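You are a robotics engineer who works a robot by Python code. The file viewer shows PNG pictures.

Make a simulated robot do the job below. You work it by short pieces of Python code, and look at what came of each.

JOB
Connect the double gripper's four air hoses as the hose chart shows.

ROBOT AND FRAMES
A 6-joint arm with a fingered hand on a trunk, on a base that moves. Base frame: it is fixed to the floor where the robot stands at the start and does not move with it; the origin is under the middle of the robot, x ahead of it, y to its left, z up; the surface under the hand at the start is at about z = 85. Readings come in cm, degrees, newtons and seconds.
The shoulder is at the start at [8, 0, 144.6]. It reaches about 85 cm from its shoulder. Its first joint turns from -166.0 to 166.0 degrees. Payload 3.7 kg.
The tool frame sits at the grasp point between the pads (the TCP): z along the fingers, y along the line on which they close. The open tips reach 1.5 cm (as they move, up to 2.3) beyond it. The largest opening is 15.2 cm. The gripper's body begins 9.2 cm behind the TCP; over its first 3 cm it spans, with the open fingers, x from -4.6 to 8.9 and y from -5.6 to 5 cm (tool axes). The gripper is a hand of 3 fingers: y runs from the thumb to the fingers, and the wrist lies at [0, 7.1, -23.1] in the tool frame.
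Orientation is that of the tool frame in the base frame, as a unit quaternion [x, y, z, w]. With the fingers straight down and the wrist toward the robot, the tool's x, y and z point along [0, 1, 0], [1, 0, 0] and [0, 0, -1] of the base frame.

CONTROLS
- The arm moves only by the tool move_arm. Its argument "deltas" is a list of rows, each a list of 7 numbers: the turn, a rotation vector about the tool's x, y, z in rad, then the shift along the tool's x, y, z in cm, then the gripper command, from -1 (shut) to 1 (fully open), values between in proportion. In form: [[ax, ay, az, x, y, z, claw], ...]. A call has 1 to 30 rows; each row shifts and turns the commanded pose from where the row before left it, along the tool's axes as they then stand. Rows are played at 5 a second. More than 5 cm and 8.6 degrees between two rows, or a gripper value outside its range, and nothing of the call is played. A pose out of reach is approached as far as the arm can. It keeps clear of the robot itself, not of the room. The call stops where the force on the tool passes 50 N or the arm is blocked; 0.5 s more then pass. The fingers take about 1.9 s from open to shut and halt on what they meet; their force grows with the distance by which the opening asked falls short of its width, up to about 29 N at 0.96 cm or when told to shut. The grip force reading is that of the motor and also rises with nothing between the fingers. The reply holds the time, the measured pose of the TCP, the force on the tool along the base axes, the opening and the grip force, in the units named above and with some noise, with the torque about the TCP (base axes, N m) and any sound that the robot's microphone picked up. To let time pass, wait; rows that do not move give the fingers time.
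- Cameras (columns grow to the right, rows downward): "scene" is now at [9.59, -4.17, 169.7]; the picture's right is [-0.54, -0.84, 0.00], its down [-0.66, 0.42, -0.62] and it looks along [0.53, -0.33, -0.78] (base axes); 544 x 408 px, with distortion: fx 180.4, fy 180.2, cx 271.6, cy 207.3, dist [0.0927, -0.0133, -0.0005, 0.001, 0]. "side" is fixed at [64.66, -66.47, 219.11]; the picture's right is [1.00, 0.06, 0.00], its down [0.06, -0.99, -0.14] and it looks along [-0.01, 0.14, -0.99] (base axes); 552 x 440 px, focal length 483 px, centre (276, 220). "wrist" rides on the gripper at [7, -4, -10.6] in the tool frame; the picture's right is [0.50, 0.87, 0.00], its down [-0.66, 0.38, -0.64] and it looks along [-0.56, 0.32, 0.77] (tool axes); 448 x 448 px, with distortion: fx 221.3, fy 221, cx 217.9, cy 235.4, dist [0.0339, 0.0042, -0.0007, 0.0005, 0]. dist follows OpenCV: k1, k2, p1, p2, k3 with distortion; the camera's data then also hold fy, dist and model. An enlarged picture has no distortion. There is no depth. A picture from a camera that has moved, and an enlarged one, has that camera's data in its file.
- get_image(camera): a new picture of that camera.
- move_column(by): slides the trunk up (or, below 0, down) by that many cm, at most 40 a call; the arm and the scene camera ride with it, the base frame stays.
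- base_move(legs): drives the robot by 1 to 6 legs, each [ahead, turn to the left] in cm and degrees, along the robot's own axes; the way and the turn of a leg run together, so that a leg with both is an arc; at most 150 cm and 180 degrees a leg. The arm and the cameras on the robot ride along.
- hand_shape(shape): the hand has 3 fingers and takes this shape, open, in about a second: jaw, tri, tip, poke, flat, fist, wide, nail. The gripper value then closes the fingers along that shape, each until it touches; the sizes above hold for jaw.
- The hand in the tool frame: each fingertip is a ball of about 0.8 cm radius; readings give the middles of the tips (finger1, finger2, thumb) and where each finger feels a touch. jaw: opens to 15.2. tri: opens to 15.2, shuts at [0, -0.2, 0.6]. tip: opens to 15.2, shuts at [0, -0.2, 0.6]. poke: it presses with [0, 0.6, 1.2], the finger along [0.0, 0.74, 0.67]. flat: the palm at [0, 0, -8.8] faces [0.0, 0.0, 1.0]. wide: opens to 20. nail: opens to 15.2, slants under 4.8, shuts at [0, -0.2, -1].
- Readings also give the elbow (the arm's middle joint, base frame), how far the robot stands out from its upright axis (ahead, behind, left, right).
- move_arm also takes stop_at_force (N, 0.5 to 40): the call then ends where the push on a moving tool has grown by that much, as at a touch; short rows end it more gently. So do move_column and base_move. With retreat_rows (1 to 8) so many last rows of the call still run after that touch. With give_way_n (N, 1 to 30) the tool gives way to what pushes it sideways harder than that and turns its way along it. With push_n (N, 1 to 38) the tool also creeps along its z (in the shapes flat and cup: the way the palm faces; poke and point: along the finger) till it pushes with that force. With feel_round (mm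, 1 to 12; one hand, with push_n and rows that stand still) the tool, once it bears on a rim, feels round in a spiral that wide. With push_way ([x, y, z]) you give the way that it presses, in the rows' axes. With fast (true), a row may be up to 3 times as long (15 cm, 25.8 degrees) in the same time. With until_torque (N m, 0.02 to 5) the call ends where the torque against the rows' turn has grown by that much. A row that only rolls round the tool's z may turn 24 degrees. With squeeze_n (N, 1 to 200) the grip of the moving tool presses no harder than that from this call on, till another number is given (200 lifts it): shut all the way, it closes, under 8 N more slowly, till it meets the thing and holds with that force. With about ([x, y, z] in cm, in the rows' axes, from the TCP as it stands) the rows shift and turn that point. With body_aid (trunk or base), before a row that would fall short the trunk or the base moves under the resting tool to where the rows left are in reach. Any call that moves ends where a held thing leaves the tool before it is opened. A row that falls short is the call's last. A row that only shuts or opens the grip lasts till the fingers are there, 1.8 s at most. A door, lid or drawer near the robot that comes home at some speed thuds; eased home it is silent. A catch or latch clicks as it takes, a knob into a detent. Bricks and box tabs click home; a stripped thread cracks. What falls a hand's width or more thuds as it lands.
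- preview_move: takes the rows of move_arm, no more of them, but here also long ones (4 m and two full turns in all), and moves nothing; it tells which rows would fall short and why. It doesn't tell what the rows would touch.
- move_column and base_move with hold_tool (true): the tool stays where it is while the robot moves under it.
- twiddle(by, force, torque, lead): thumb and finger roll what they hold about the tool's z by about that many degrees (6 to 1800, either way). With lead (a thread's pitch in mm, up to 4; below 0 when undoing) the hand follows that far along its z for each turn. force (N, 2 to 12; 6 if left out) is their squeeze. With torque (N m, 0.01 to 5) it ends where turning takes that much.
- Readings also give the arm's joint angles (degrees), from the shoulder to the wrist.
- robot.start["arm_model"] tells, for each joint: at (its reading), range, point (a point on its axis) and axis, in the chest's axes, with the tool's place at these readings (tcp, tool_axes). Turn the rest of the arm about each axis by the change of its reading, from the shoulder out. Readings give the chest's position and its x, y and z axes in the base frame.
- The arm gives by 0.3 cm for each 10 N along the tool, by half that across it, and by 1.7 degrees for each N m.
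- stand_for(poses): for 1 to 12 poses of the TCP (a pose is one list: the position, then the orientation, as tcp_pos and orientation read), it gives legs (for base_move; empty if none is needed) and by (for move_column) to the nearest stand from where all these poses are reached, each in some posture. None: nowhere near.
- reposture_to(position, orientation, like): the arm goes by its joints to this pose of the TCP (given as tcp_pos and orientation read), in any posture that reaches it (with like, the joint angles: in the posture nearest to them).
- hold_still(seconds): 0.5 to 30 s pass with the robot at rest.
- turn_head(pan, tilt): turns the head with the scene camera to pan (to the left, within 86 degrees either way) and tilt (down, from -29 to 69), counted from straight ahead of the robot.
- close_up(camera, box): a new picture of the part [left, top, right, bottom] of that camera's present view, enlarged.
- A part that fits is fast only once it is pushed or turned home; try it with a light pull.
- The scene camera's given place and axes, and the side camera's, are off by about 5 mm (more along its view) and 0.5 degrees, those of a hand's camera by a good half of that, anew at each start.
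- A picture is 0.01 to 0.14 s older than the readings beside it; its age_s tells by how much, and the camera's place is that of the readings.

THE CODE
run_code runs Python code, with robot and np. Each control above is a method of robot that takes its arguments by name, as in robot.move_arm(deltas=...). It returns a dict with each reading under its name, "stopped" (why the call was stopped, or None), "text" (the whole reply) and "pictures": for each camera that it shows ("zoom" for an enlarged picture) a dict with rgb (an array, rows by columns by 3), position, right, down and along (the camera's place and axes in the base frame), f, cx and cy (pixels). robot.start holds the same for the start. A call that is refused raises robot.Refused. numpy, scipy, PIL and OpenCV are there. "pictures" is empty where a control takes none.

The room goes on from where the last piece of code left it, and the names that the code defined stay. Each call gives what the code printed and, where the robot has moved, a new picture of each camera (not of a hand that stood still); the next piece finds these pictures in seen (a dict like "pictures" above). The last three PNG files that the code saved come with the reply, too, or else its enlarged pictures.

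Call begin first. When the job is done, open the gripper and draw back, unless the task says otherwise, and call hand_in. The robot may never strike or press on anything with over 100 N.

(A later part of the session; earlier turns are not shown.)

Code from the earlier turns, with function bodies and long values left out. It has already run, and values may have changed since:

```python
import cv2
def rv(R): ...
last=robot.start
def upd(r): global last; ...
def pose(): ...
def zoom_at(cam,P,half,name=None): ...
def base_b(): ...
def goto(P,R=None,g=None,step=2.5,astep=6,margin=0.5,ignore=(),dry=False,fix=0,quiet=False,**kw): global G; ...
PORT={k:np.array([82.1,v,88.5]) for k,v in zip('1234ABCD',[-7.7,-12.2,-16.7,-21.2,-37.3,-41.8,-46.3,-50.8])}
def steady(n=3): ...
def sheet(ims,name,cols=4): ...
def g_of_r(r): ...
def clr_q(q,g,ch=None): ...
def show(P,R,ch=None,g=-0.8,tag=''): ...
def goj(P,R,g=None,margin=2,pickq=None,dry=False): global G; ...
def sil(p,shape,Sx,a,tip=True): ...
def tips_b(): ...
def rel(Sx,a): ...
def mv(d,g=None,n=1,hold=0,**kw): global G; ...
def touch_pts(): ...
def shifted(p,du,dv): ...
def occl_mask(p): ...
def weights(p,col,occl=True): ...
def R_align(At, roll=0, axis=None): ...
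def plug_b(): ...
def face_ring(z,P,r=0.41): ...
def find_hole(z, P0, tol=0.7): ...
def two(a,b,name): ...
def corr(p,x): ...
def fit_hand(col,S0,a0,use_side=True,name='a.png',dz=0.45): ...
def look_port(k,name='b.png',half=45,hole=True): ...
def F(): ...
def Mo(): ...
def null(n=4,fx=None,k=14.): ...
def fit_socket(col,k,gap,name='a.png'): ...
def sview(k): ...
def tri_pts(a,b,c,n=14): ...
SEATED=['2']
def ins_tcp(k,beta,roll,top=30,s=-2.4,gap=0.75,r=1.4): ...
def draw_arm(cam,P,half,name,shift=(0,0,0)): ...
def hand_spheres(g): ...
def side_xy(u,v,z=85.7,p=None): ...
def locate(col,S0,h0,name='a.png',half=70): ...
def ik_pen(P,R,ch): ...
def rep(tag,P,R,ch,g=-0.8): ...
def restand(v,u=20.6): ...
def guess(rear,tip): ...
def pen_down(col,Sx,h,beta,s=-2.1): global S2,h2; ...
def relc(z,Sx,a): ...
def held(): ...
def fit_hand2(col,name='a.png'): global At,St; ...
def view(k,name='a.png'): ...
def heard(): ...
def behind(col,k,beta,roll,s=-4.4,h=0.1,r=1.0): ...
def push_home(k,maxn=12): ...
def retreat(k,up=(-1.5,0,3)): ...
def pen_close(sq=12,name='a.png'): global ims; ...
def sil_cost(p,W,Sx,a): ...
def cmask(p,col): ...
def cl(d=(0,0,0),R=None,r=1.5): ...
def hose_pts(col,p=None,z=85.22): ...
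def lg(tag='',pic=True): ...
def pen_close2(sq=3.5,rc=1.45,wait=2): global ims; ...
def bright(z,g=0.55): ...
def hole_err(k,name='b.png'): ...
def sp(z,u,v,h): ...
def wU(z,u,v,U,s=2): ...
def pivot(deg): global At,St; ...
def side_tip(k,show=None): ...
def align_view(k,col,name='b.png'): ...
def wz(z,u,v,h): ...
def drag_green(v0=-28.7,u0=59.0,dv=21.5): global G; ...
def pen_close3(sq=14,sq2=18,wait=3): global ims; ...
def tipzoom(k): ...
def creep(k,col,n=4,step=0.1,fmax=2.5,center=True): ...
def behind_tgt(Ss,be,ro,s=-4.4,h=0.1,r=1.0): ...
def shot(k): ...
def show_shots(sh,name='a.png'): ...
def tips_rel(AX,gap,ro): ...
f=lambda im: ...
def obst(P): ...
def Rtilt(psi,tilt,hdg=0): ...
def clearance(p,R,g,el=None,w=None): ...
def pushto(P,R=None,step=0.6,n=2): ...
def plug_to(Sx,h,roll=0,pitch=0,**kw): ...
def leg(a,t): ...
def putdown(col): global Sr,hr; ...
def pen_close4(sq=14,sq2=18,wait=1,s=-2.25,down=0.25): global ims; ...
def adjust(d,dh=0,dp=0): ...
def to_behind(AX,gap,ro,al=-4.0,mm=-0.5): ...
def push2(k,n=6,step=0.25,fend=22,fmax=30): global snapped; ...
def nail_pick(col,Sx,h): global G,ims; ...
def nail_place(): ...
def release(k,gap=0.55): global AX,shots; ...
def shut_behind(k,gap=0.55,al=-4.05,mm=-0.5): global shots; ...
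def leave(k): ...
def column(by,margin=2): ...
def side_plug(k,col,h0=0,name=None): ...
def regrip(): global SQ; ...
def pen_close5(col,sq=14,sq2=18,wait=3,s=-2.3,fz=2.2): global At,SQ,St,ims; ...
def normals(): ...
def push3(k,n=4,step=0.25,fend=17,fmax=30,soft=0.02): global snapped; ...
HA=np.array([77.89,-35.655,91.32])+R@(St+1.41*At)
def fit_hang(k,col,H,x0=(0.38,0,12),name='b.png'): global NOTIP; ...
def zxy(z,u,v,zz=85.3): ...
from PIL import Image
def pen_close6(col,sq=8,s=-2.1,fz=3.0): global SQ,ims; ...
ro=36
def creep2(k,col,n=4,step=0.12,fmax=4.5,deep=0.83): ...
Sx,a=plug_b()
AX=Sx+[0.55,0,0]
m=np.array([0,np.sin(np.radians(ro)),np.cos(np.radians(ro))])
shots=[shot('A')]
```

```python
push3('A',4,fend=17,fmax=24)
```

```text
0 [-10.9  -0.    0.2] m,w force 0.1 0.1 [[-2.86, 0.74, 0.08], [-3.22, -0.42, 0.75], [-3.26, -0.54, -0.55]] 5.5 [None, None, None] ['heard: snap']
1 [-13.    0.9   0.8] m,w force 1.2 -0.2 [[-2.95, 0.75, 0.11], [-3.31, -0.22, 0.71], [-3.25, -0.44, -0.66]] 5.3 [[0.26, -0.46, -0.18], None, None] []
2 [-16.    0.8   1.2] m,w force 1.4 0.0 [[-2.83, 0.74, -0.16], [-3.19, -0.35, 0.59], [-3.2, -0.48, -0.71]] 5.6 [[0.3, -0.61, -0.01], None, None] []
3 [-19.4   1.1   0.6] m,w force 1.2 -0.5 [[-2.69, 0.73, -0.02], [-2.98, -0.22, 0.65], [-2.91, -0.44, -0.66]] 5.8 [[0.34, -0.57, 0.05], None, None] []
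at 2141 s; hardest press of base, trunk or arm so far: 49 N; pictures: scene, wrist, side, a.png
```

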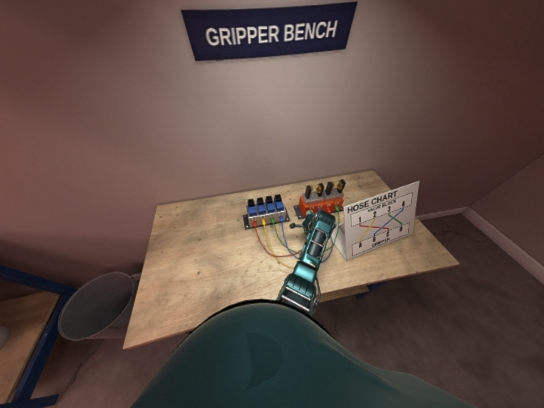

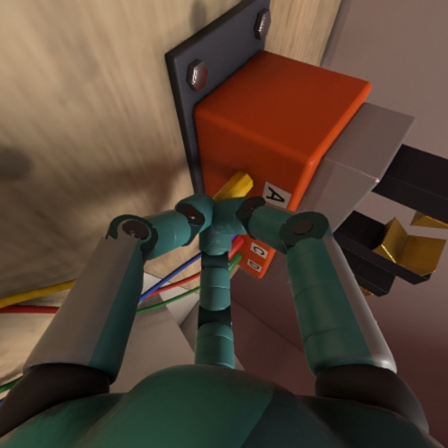

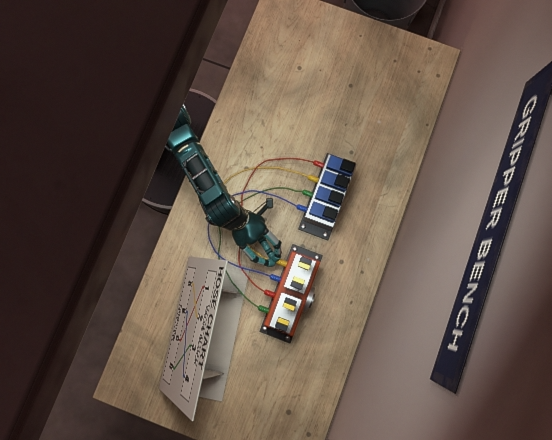

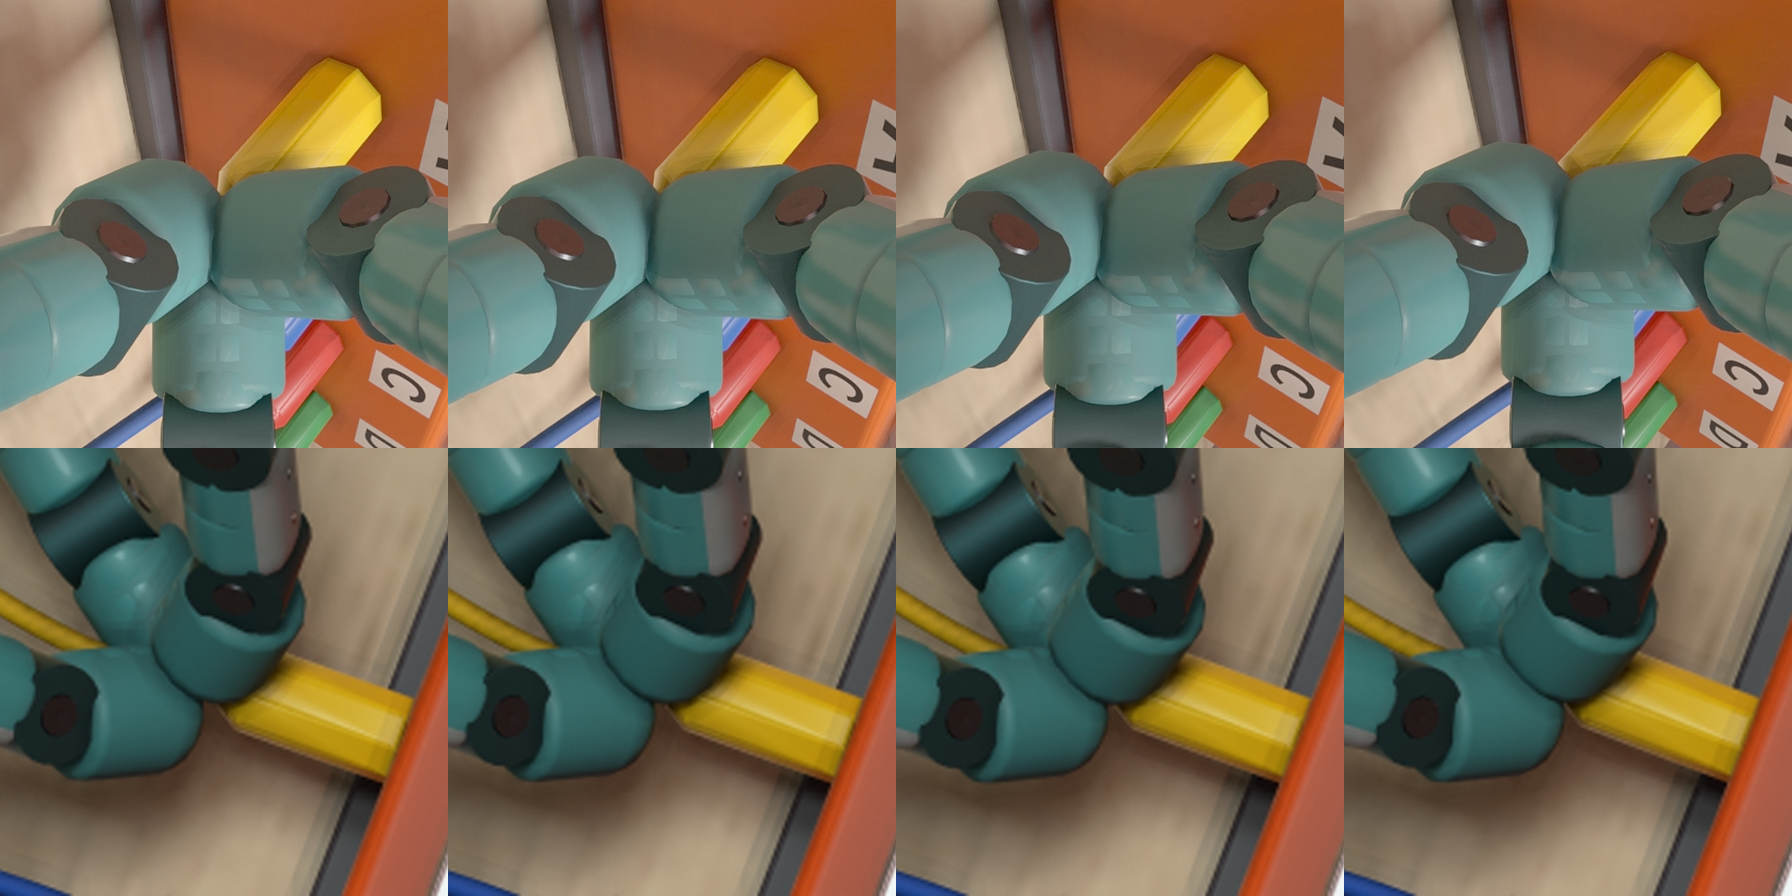

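```python
shots=[]
for i in range(11):
    mv([-0.35 if F()[0]<-5 else -0.15,0,0],n=1,hold=2); print(F().round(1),end=' ')
    if F()[0]>3: break
shots.append(shot('A'))
mv([0.15,0,0],g_of_r(1.5),hold=4); print(F())
mv([-0.6,0,0],g_of_r(2.2),n=2,hold=4); print(F(),touch_pts()); shots.append(shot('A'))
p,R=pose(); goto(p+3.0*m,step=0.8,ignore=('plugs',),quiet=True); print(F()); shots.append(shot('A'))
p,R=pose(); goto(p+2*m+[-0.5,0,3],step=0.8,quiet=True); print(F()); shots.append(shot('A')); show_shots(shots)
SEATED.append('A')
```

```text
[-14.5   1.4  -0.4] [-10.5   0.8  -0.4] [-4.9  0.1 -1.2] [-3.9  0.8 -1.3] [-2.7  0.6 -2. ] [-0.8  0.8 -0.1] [1.4 1.1 0.3] [ 2.9  1.5 -0.1] [ 4.4  1.3 -0.2] [0.565 0.406 0.21 ]
[-0.453 -0.057  0.25 ] [None, None, None]
[-0.047  0.823 -0.1  ]
[ 0.876 -0.46  -0.4  ]
at 2153 s; hardest press of base, trunk or arm so far: 49 N; pictures: scene, wrist, side, a.png
```

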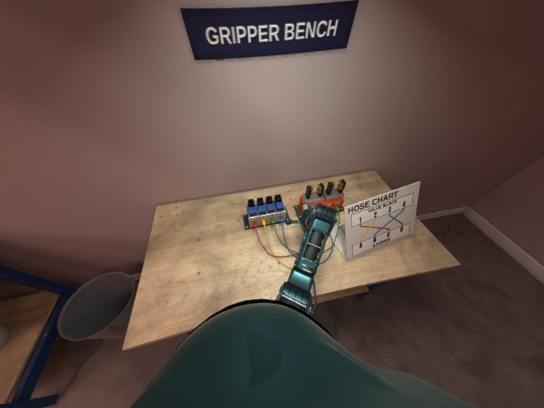

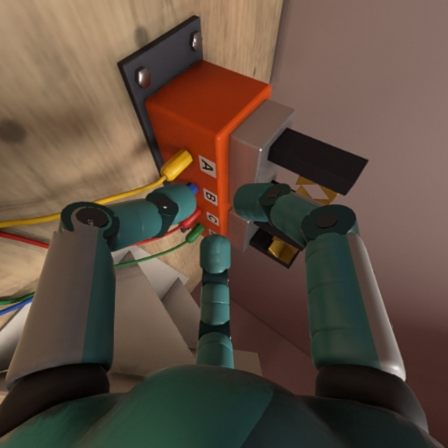

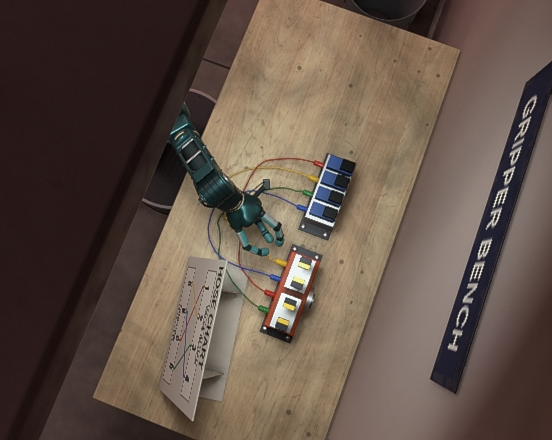

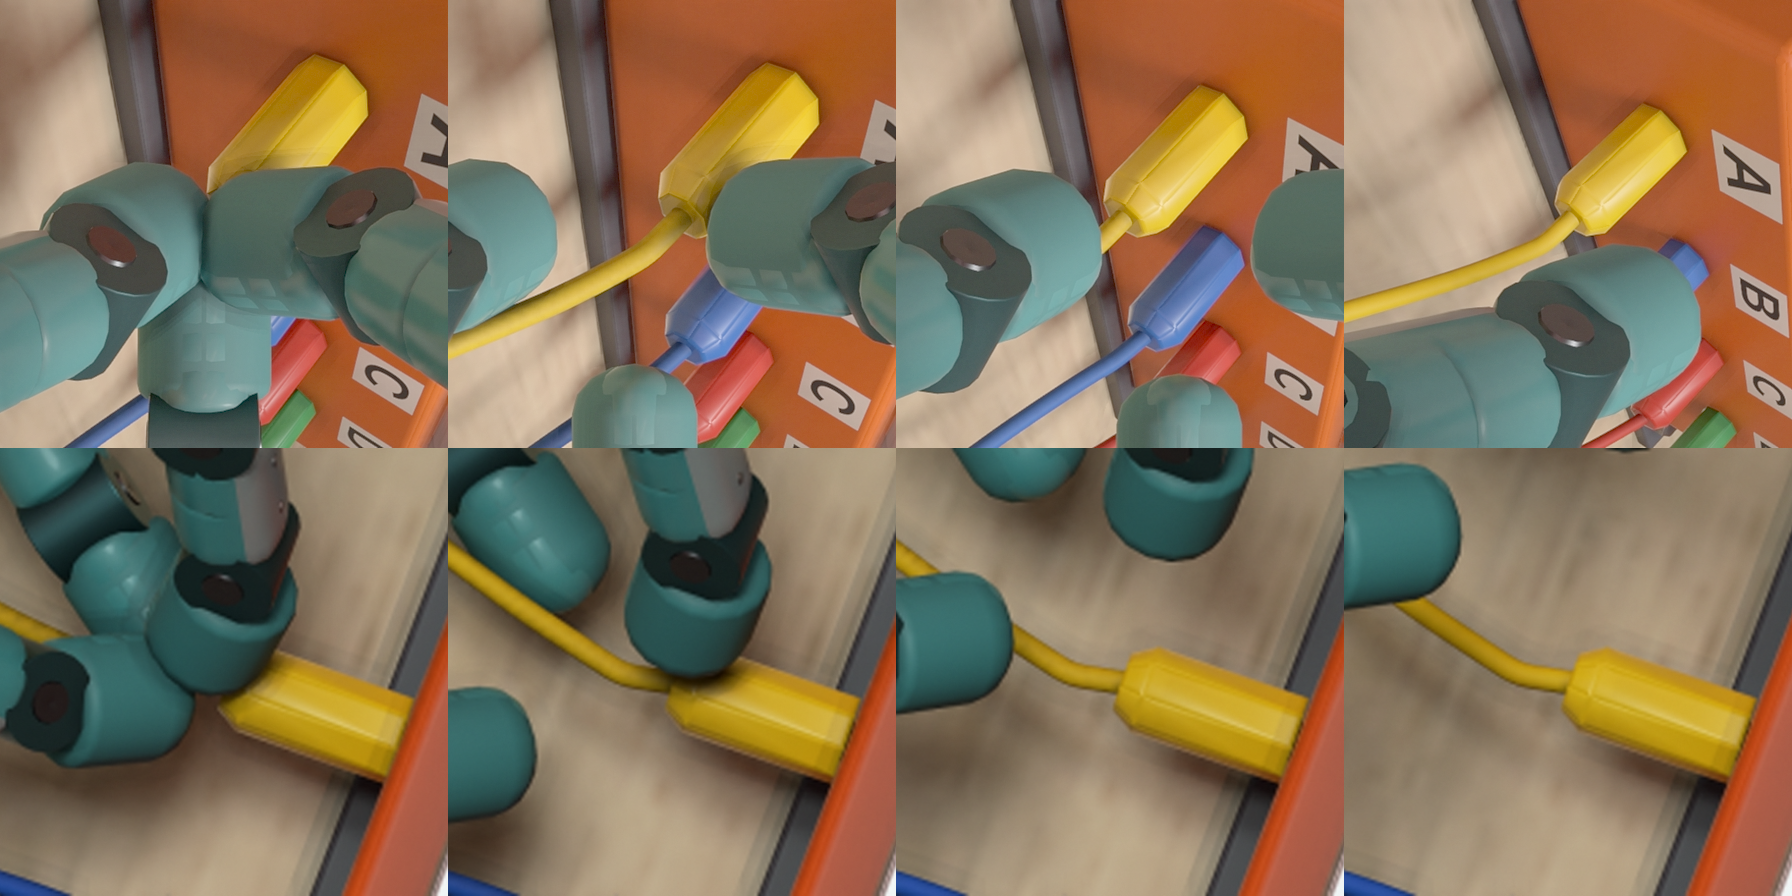

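```python
p,R=pose(); goto(p+[-2,3,6],quiet=True,margin=1.5)
column(5)
q=np.array(last['joint angles']); q[0]=-25; goj(None,None,pickq=q)
tiles=[cv2.resize(zoom_at('side',PORT[k]-[0.8,0.5,0],10)['rgb'][:,56:496],(448,448)) for k in '1234ABCD']
sheet(tiles,'a.png',4)
z1=robot.close_up(camera='scene',box=[325,175,425,270])['pictures']['zoom']['rgb']
z2=robot.close_up(camera='scene',box=[235,180,355,270])['pictures']['zoom']['rgb']
Image.fromarray(np.hstack([cv2.resize(z1,(880,660)),cv2.resize(z2,(880,660))])).save('b.png')
z=zoom_at('side',np.array([68,-28,86.]),110,'c.png')
```

```text
chest [ 21.3  -3.4 143.2] tcp [ 73.976 -30.365 108.55 ] None
  goj [ -25.   20.    0.  111.   14. -116.   11.] {'valve': (7.8, 8), 'chart': (7.5, 6)}
t 2158.7 tcp [ 75.769  19.871 108.5  ] psi -69.0 z [ 0.714  0.414 -0.565] F [ 0.507  0.053 -0.5  ] open 2.88 grip 0.0 q [-25.2, 20.6, 0.0, 110.7, 13.7, -115.5, 10.7]  
   > joints allow a turn about the tool's z of: [150.0, -180.0]
   > hardest press of base, trunk or arm so far: 49 N
   > stops so far: 1
at 2159 s; hardest press of base, trunk or arm so far: 49 N; pictures: scene, wrist, side, a.png, b.png, c.png
```

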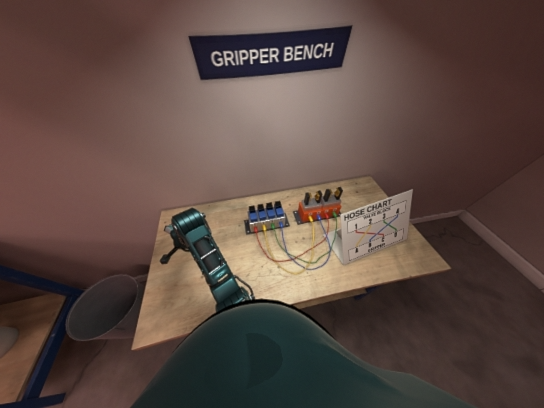

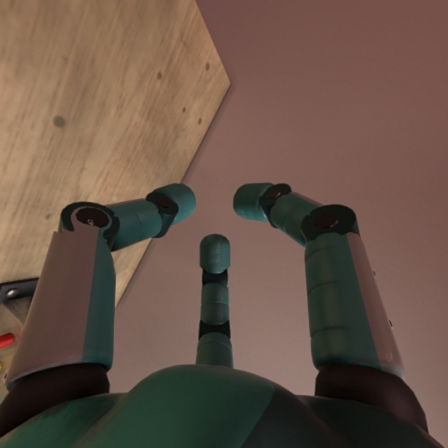

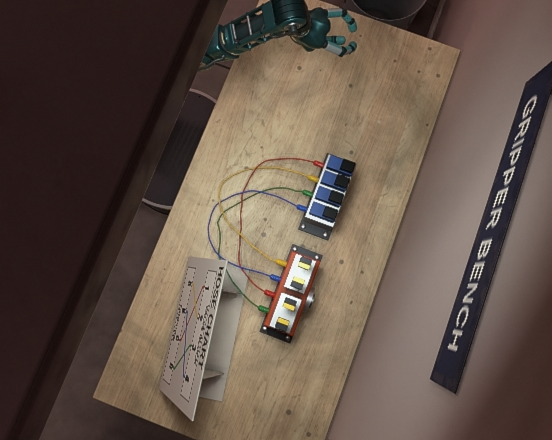

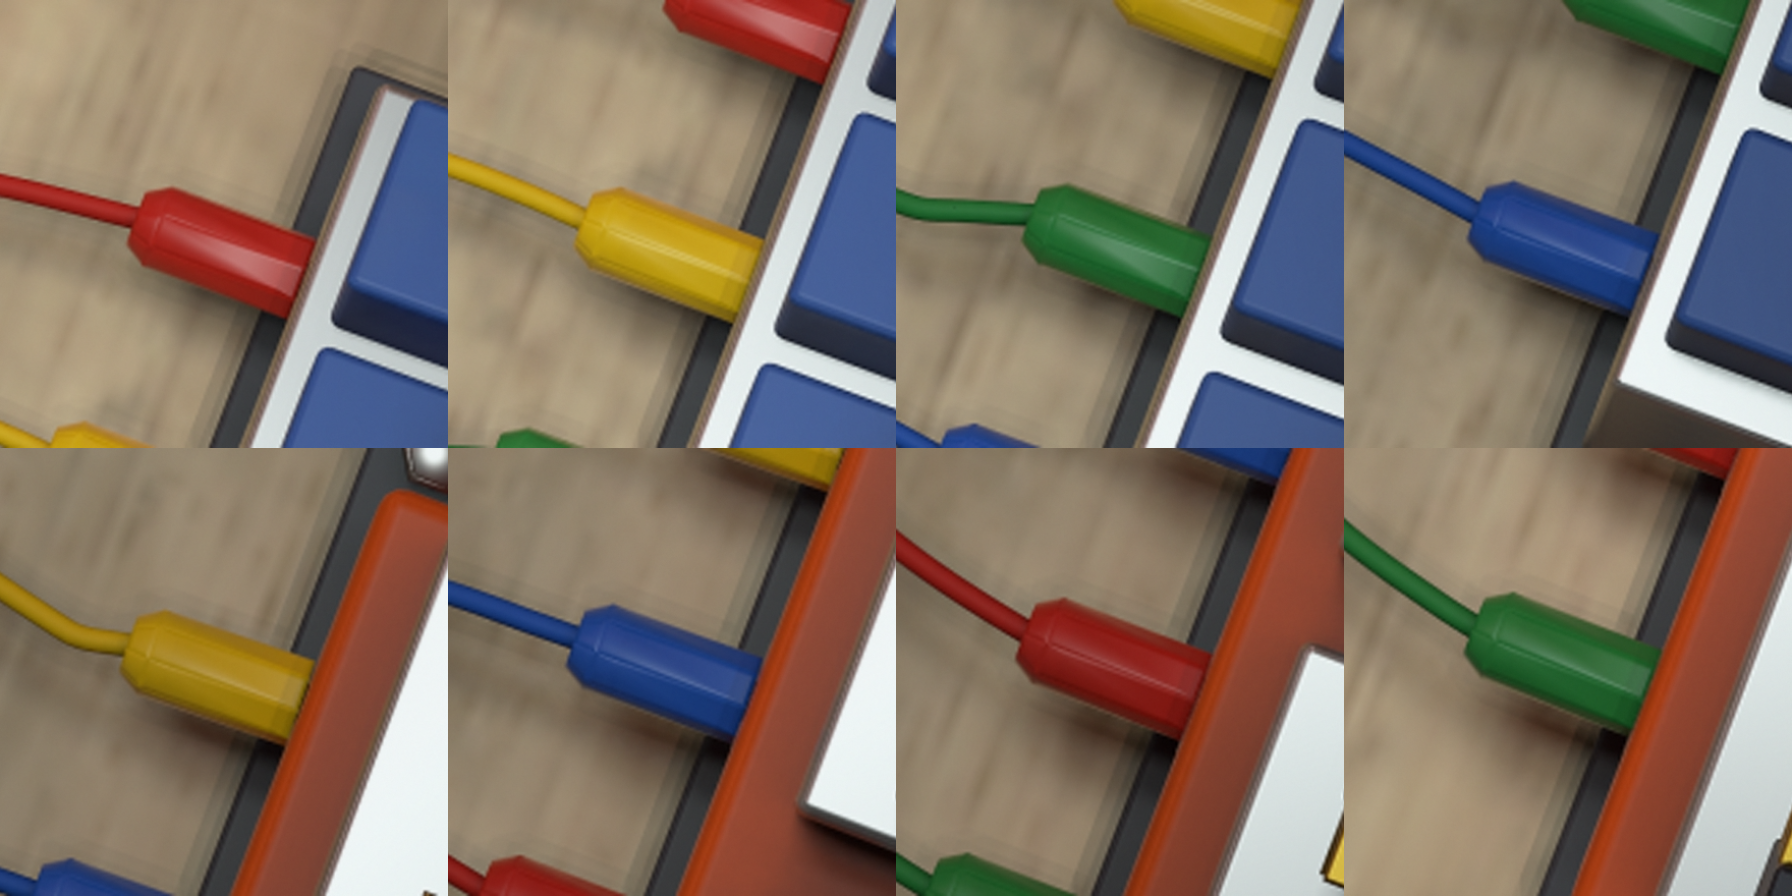

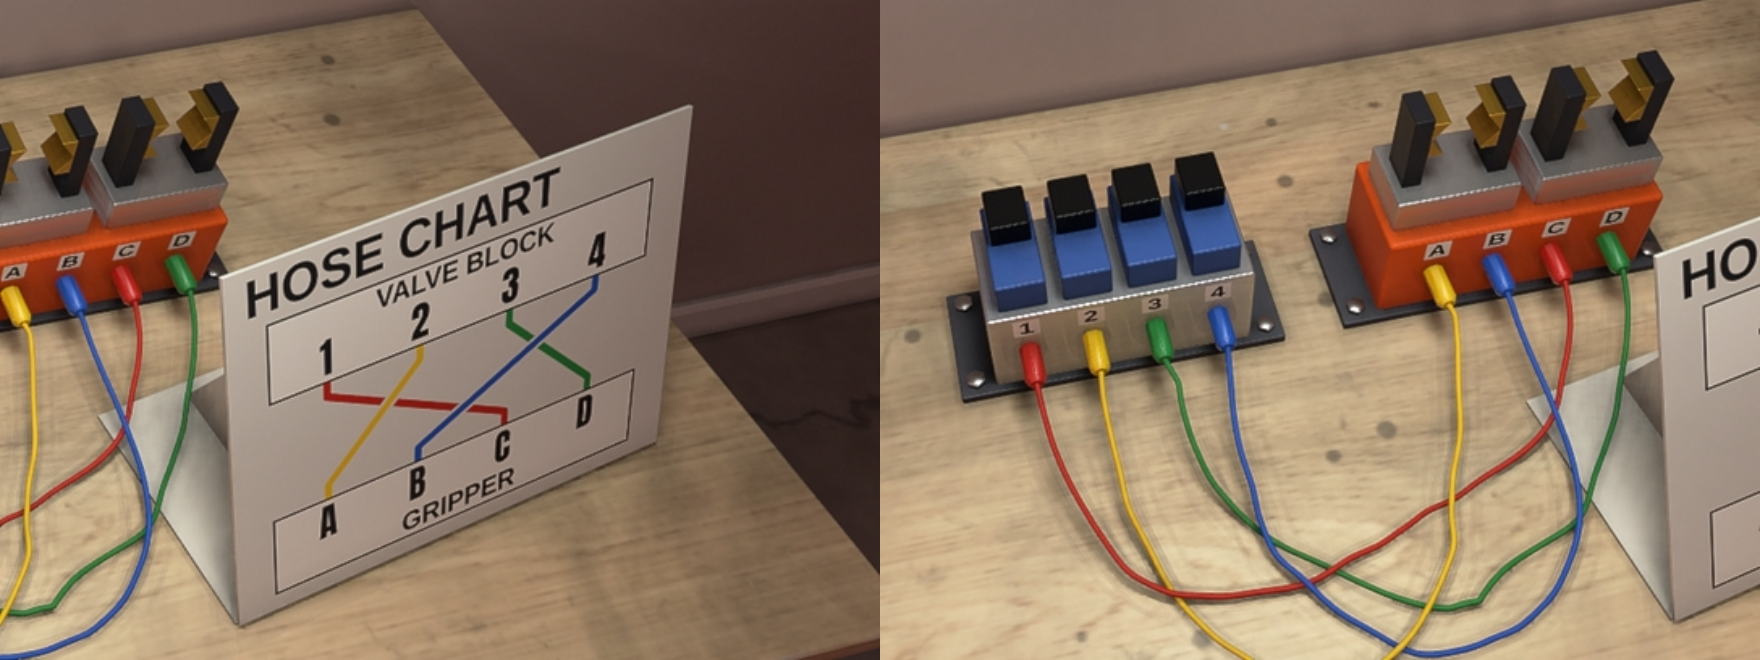

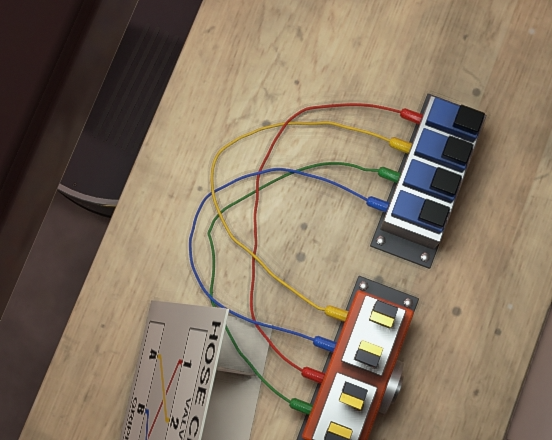

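```python
print({k:round(v[0],1) for k,v in clr_q(last['joint angles'],1).items()})
mv([0,0,0],1,hold=8,squeeze_n=200)
upd(robot.base_move(legs=[[-18,0]])); print(last['stopped'],base_b(),pose()[0],last['opening'])
upd(robot.hold_still(seconds=3)); print(heard())
a=robot.start['pictures']['side']['rgb']; b=robot.get_image(camera='side')['pictures']['side']['rgb']
Image.fromarray(cv2.resize(np.hstack([a,b]),None,fx=1.6,fy=1.6,interpolation=cv2.INTER_CUBIC)).save('b.png')
tiles=[cv2.resize(zoom_at('side',PORT[k]-[0.8,0.5,0],10)['rgb'][:,56:496],(336,336)) for k in '1234ABCD']
sheet(tiles,'a.png',4)
```

```text
{'table': 15.7, 'valve': 21.2, 'grip': 46.0, 'chart': 43.4, 'wall': 26.5, 'rib': 50.2, 'plugs': 27.7, 'arm-table': 21.1}
None (array([ 3.272, -2.5  ]), np.float64(-2.8999999999999986)) [ 57.567  20.538 108.57 ] 15.14
[]
at 2167 s; hardest press of base, trunk or arm so far: 49 N; pictures: scene, wrist, side, b.png, a.png
```

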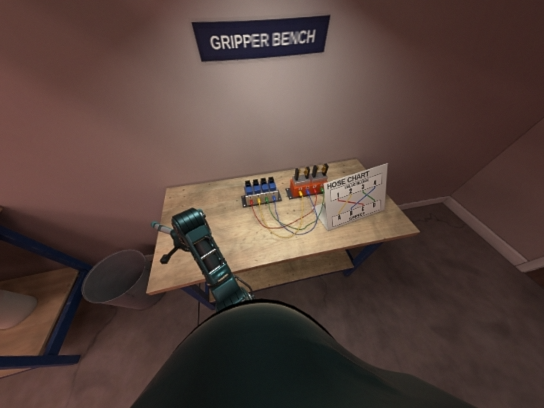

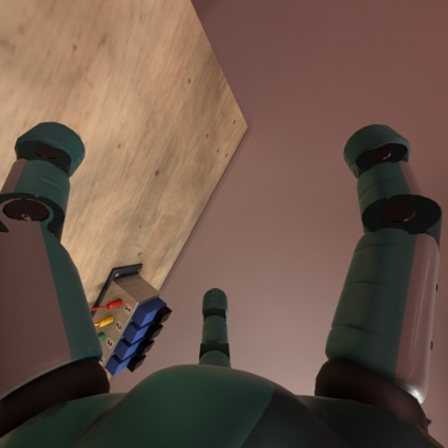

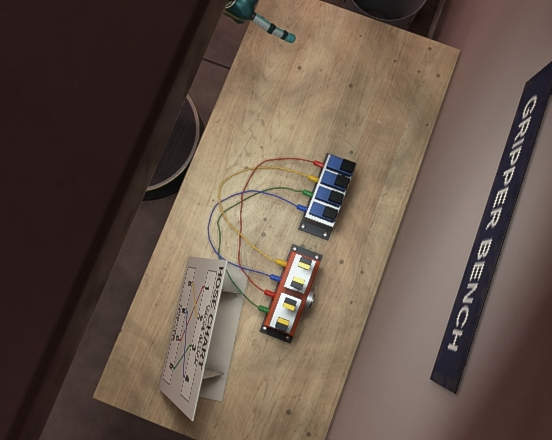

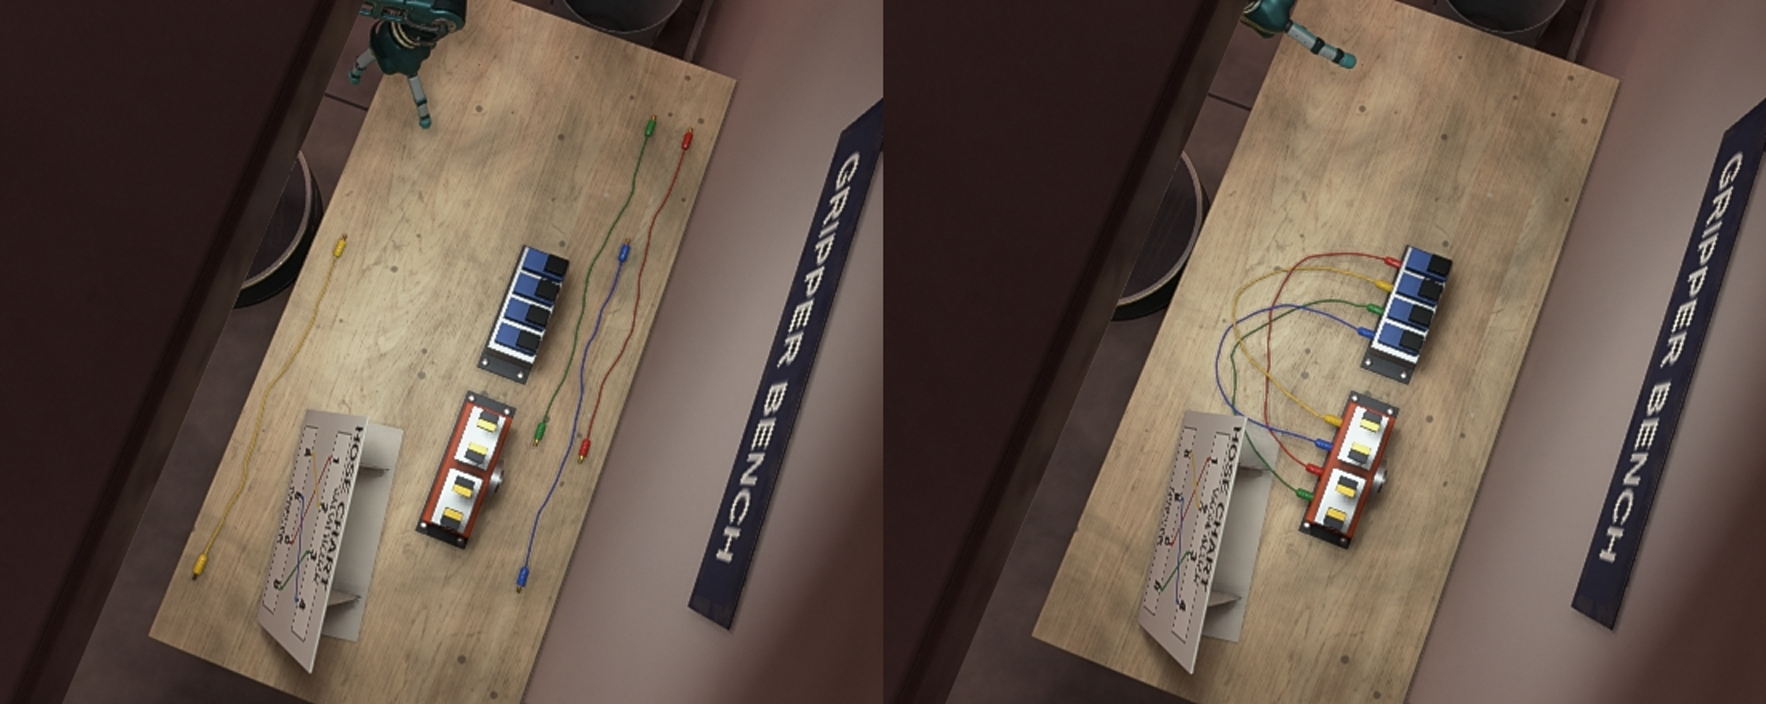

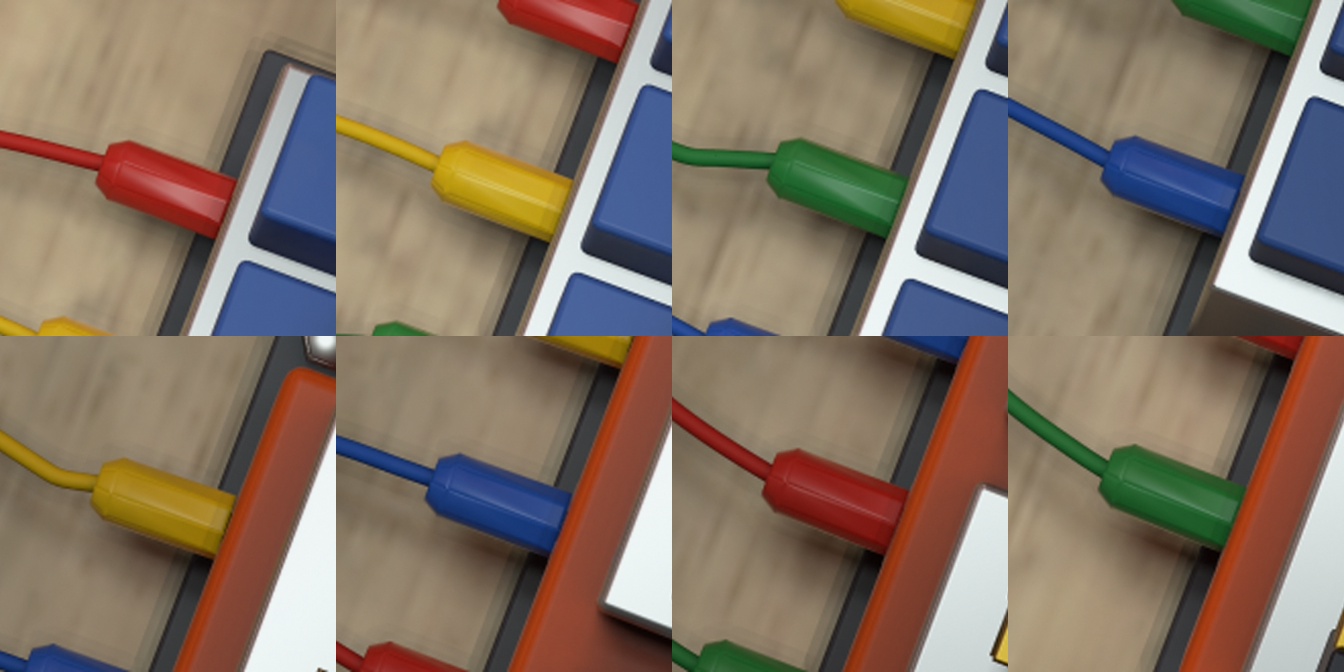

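Request:
hand_in()

```text
Handed in.
```

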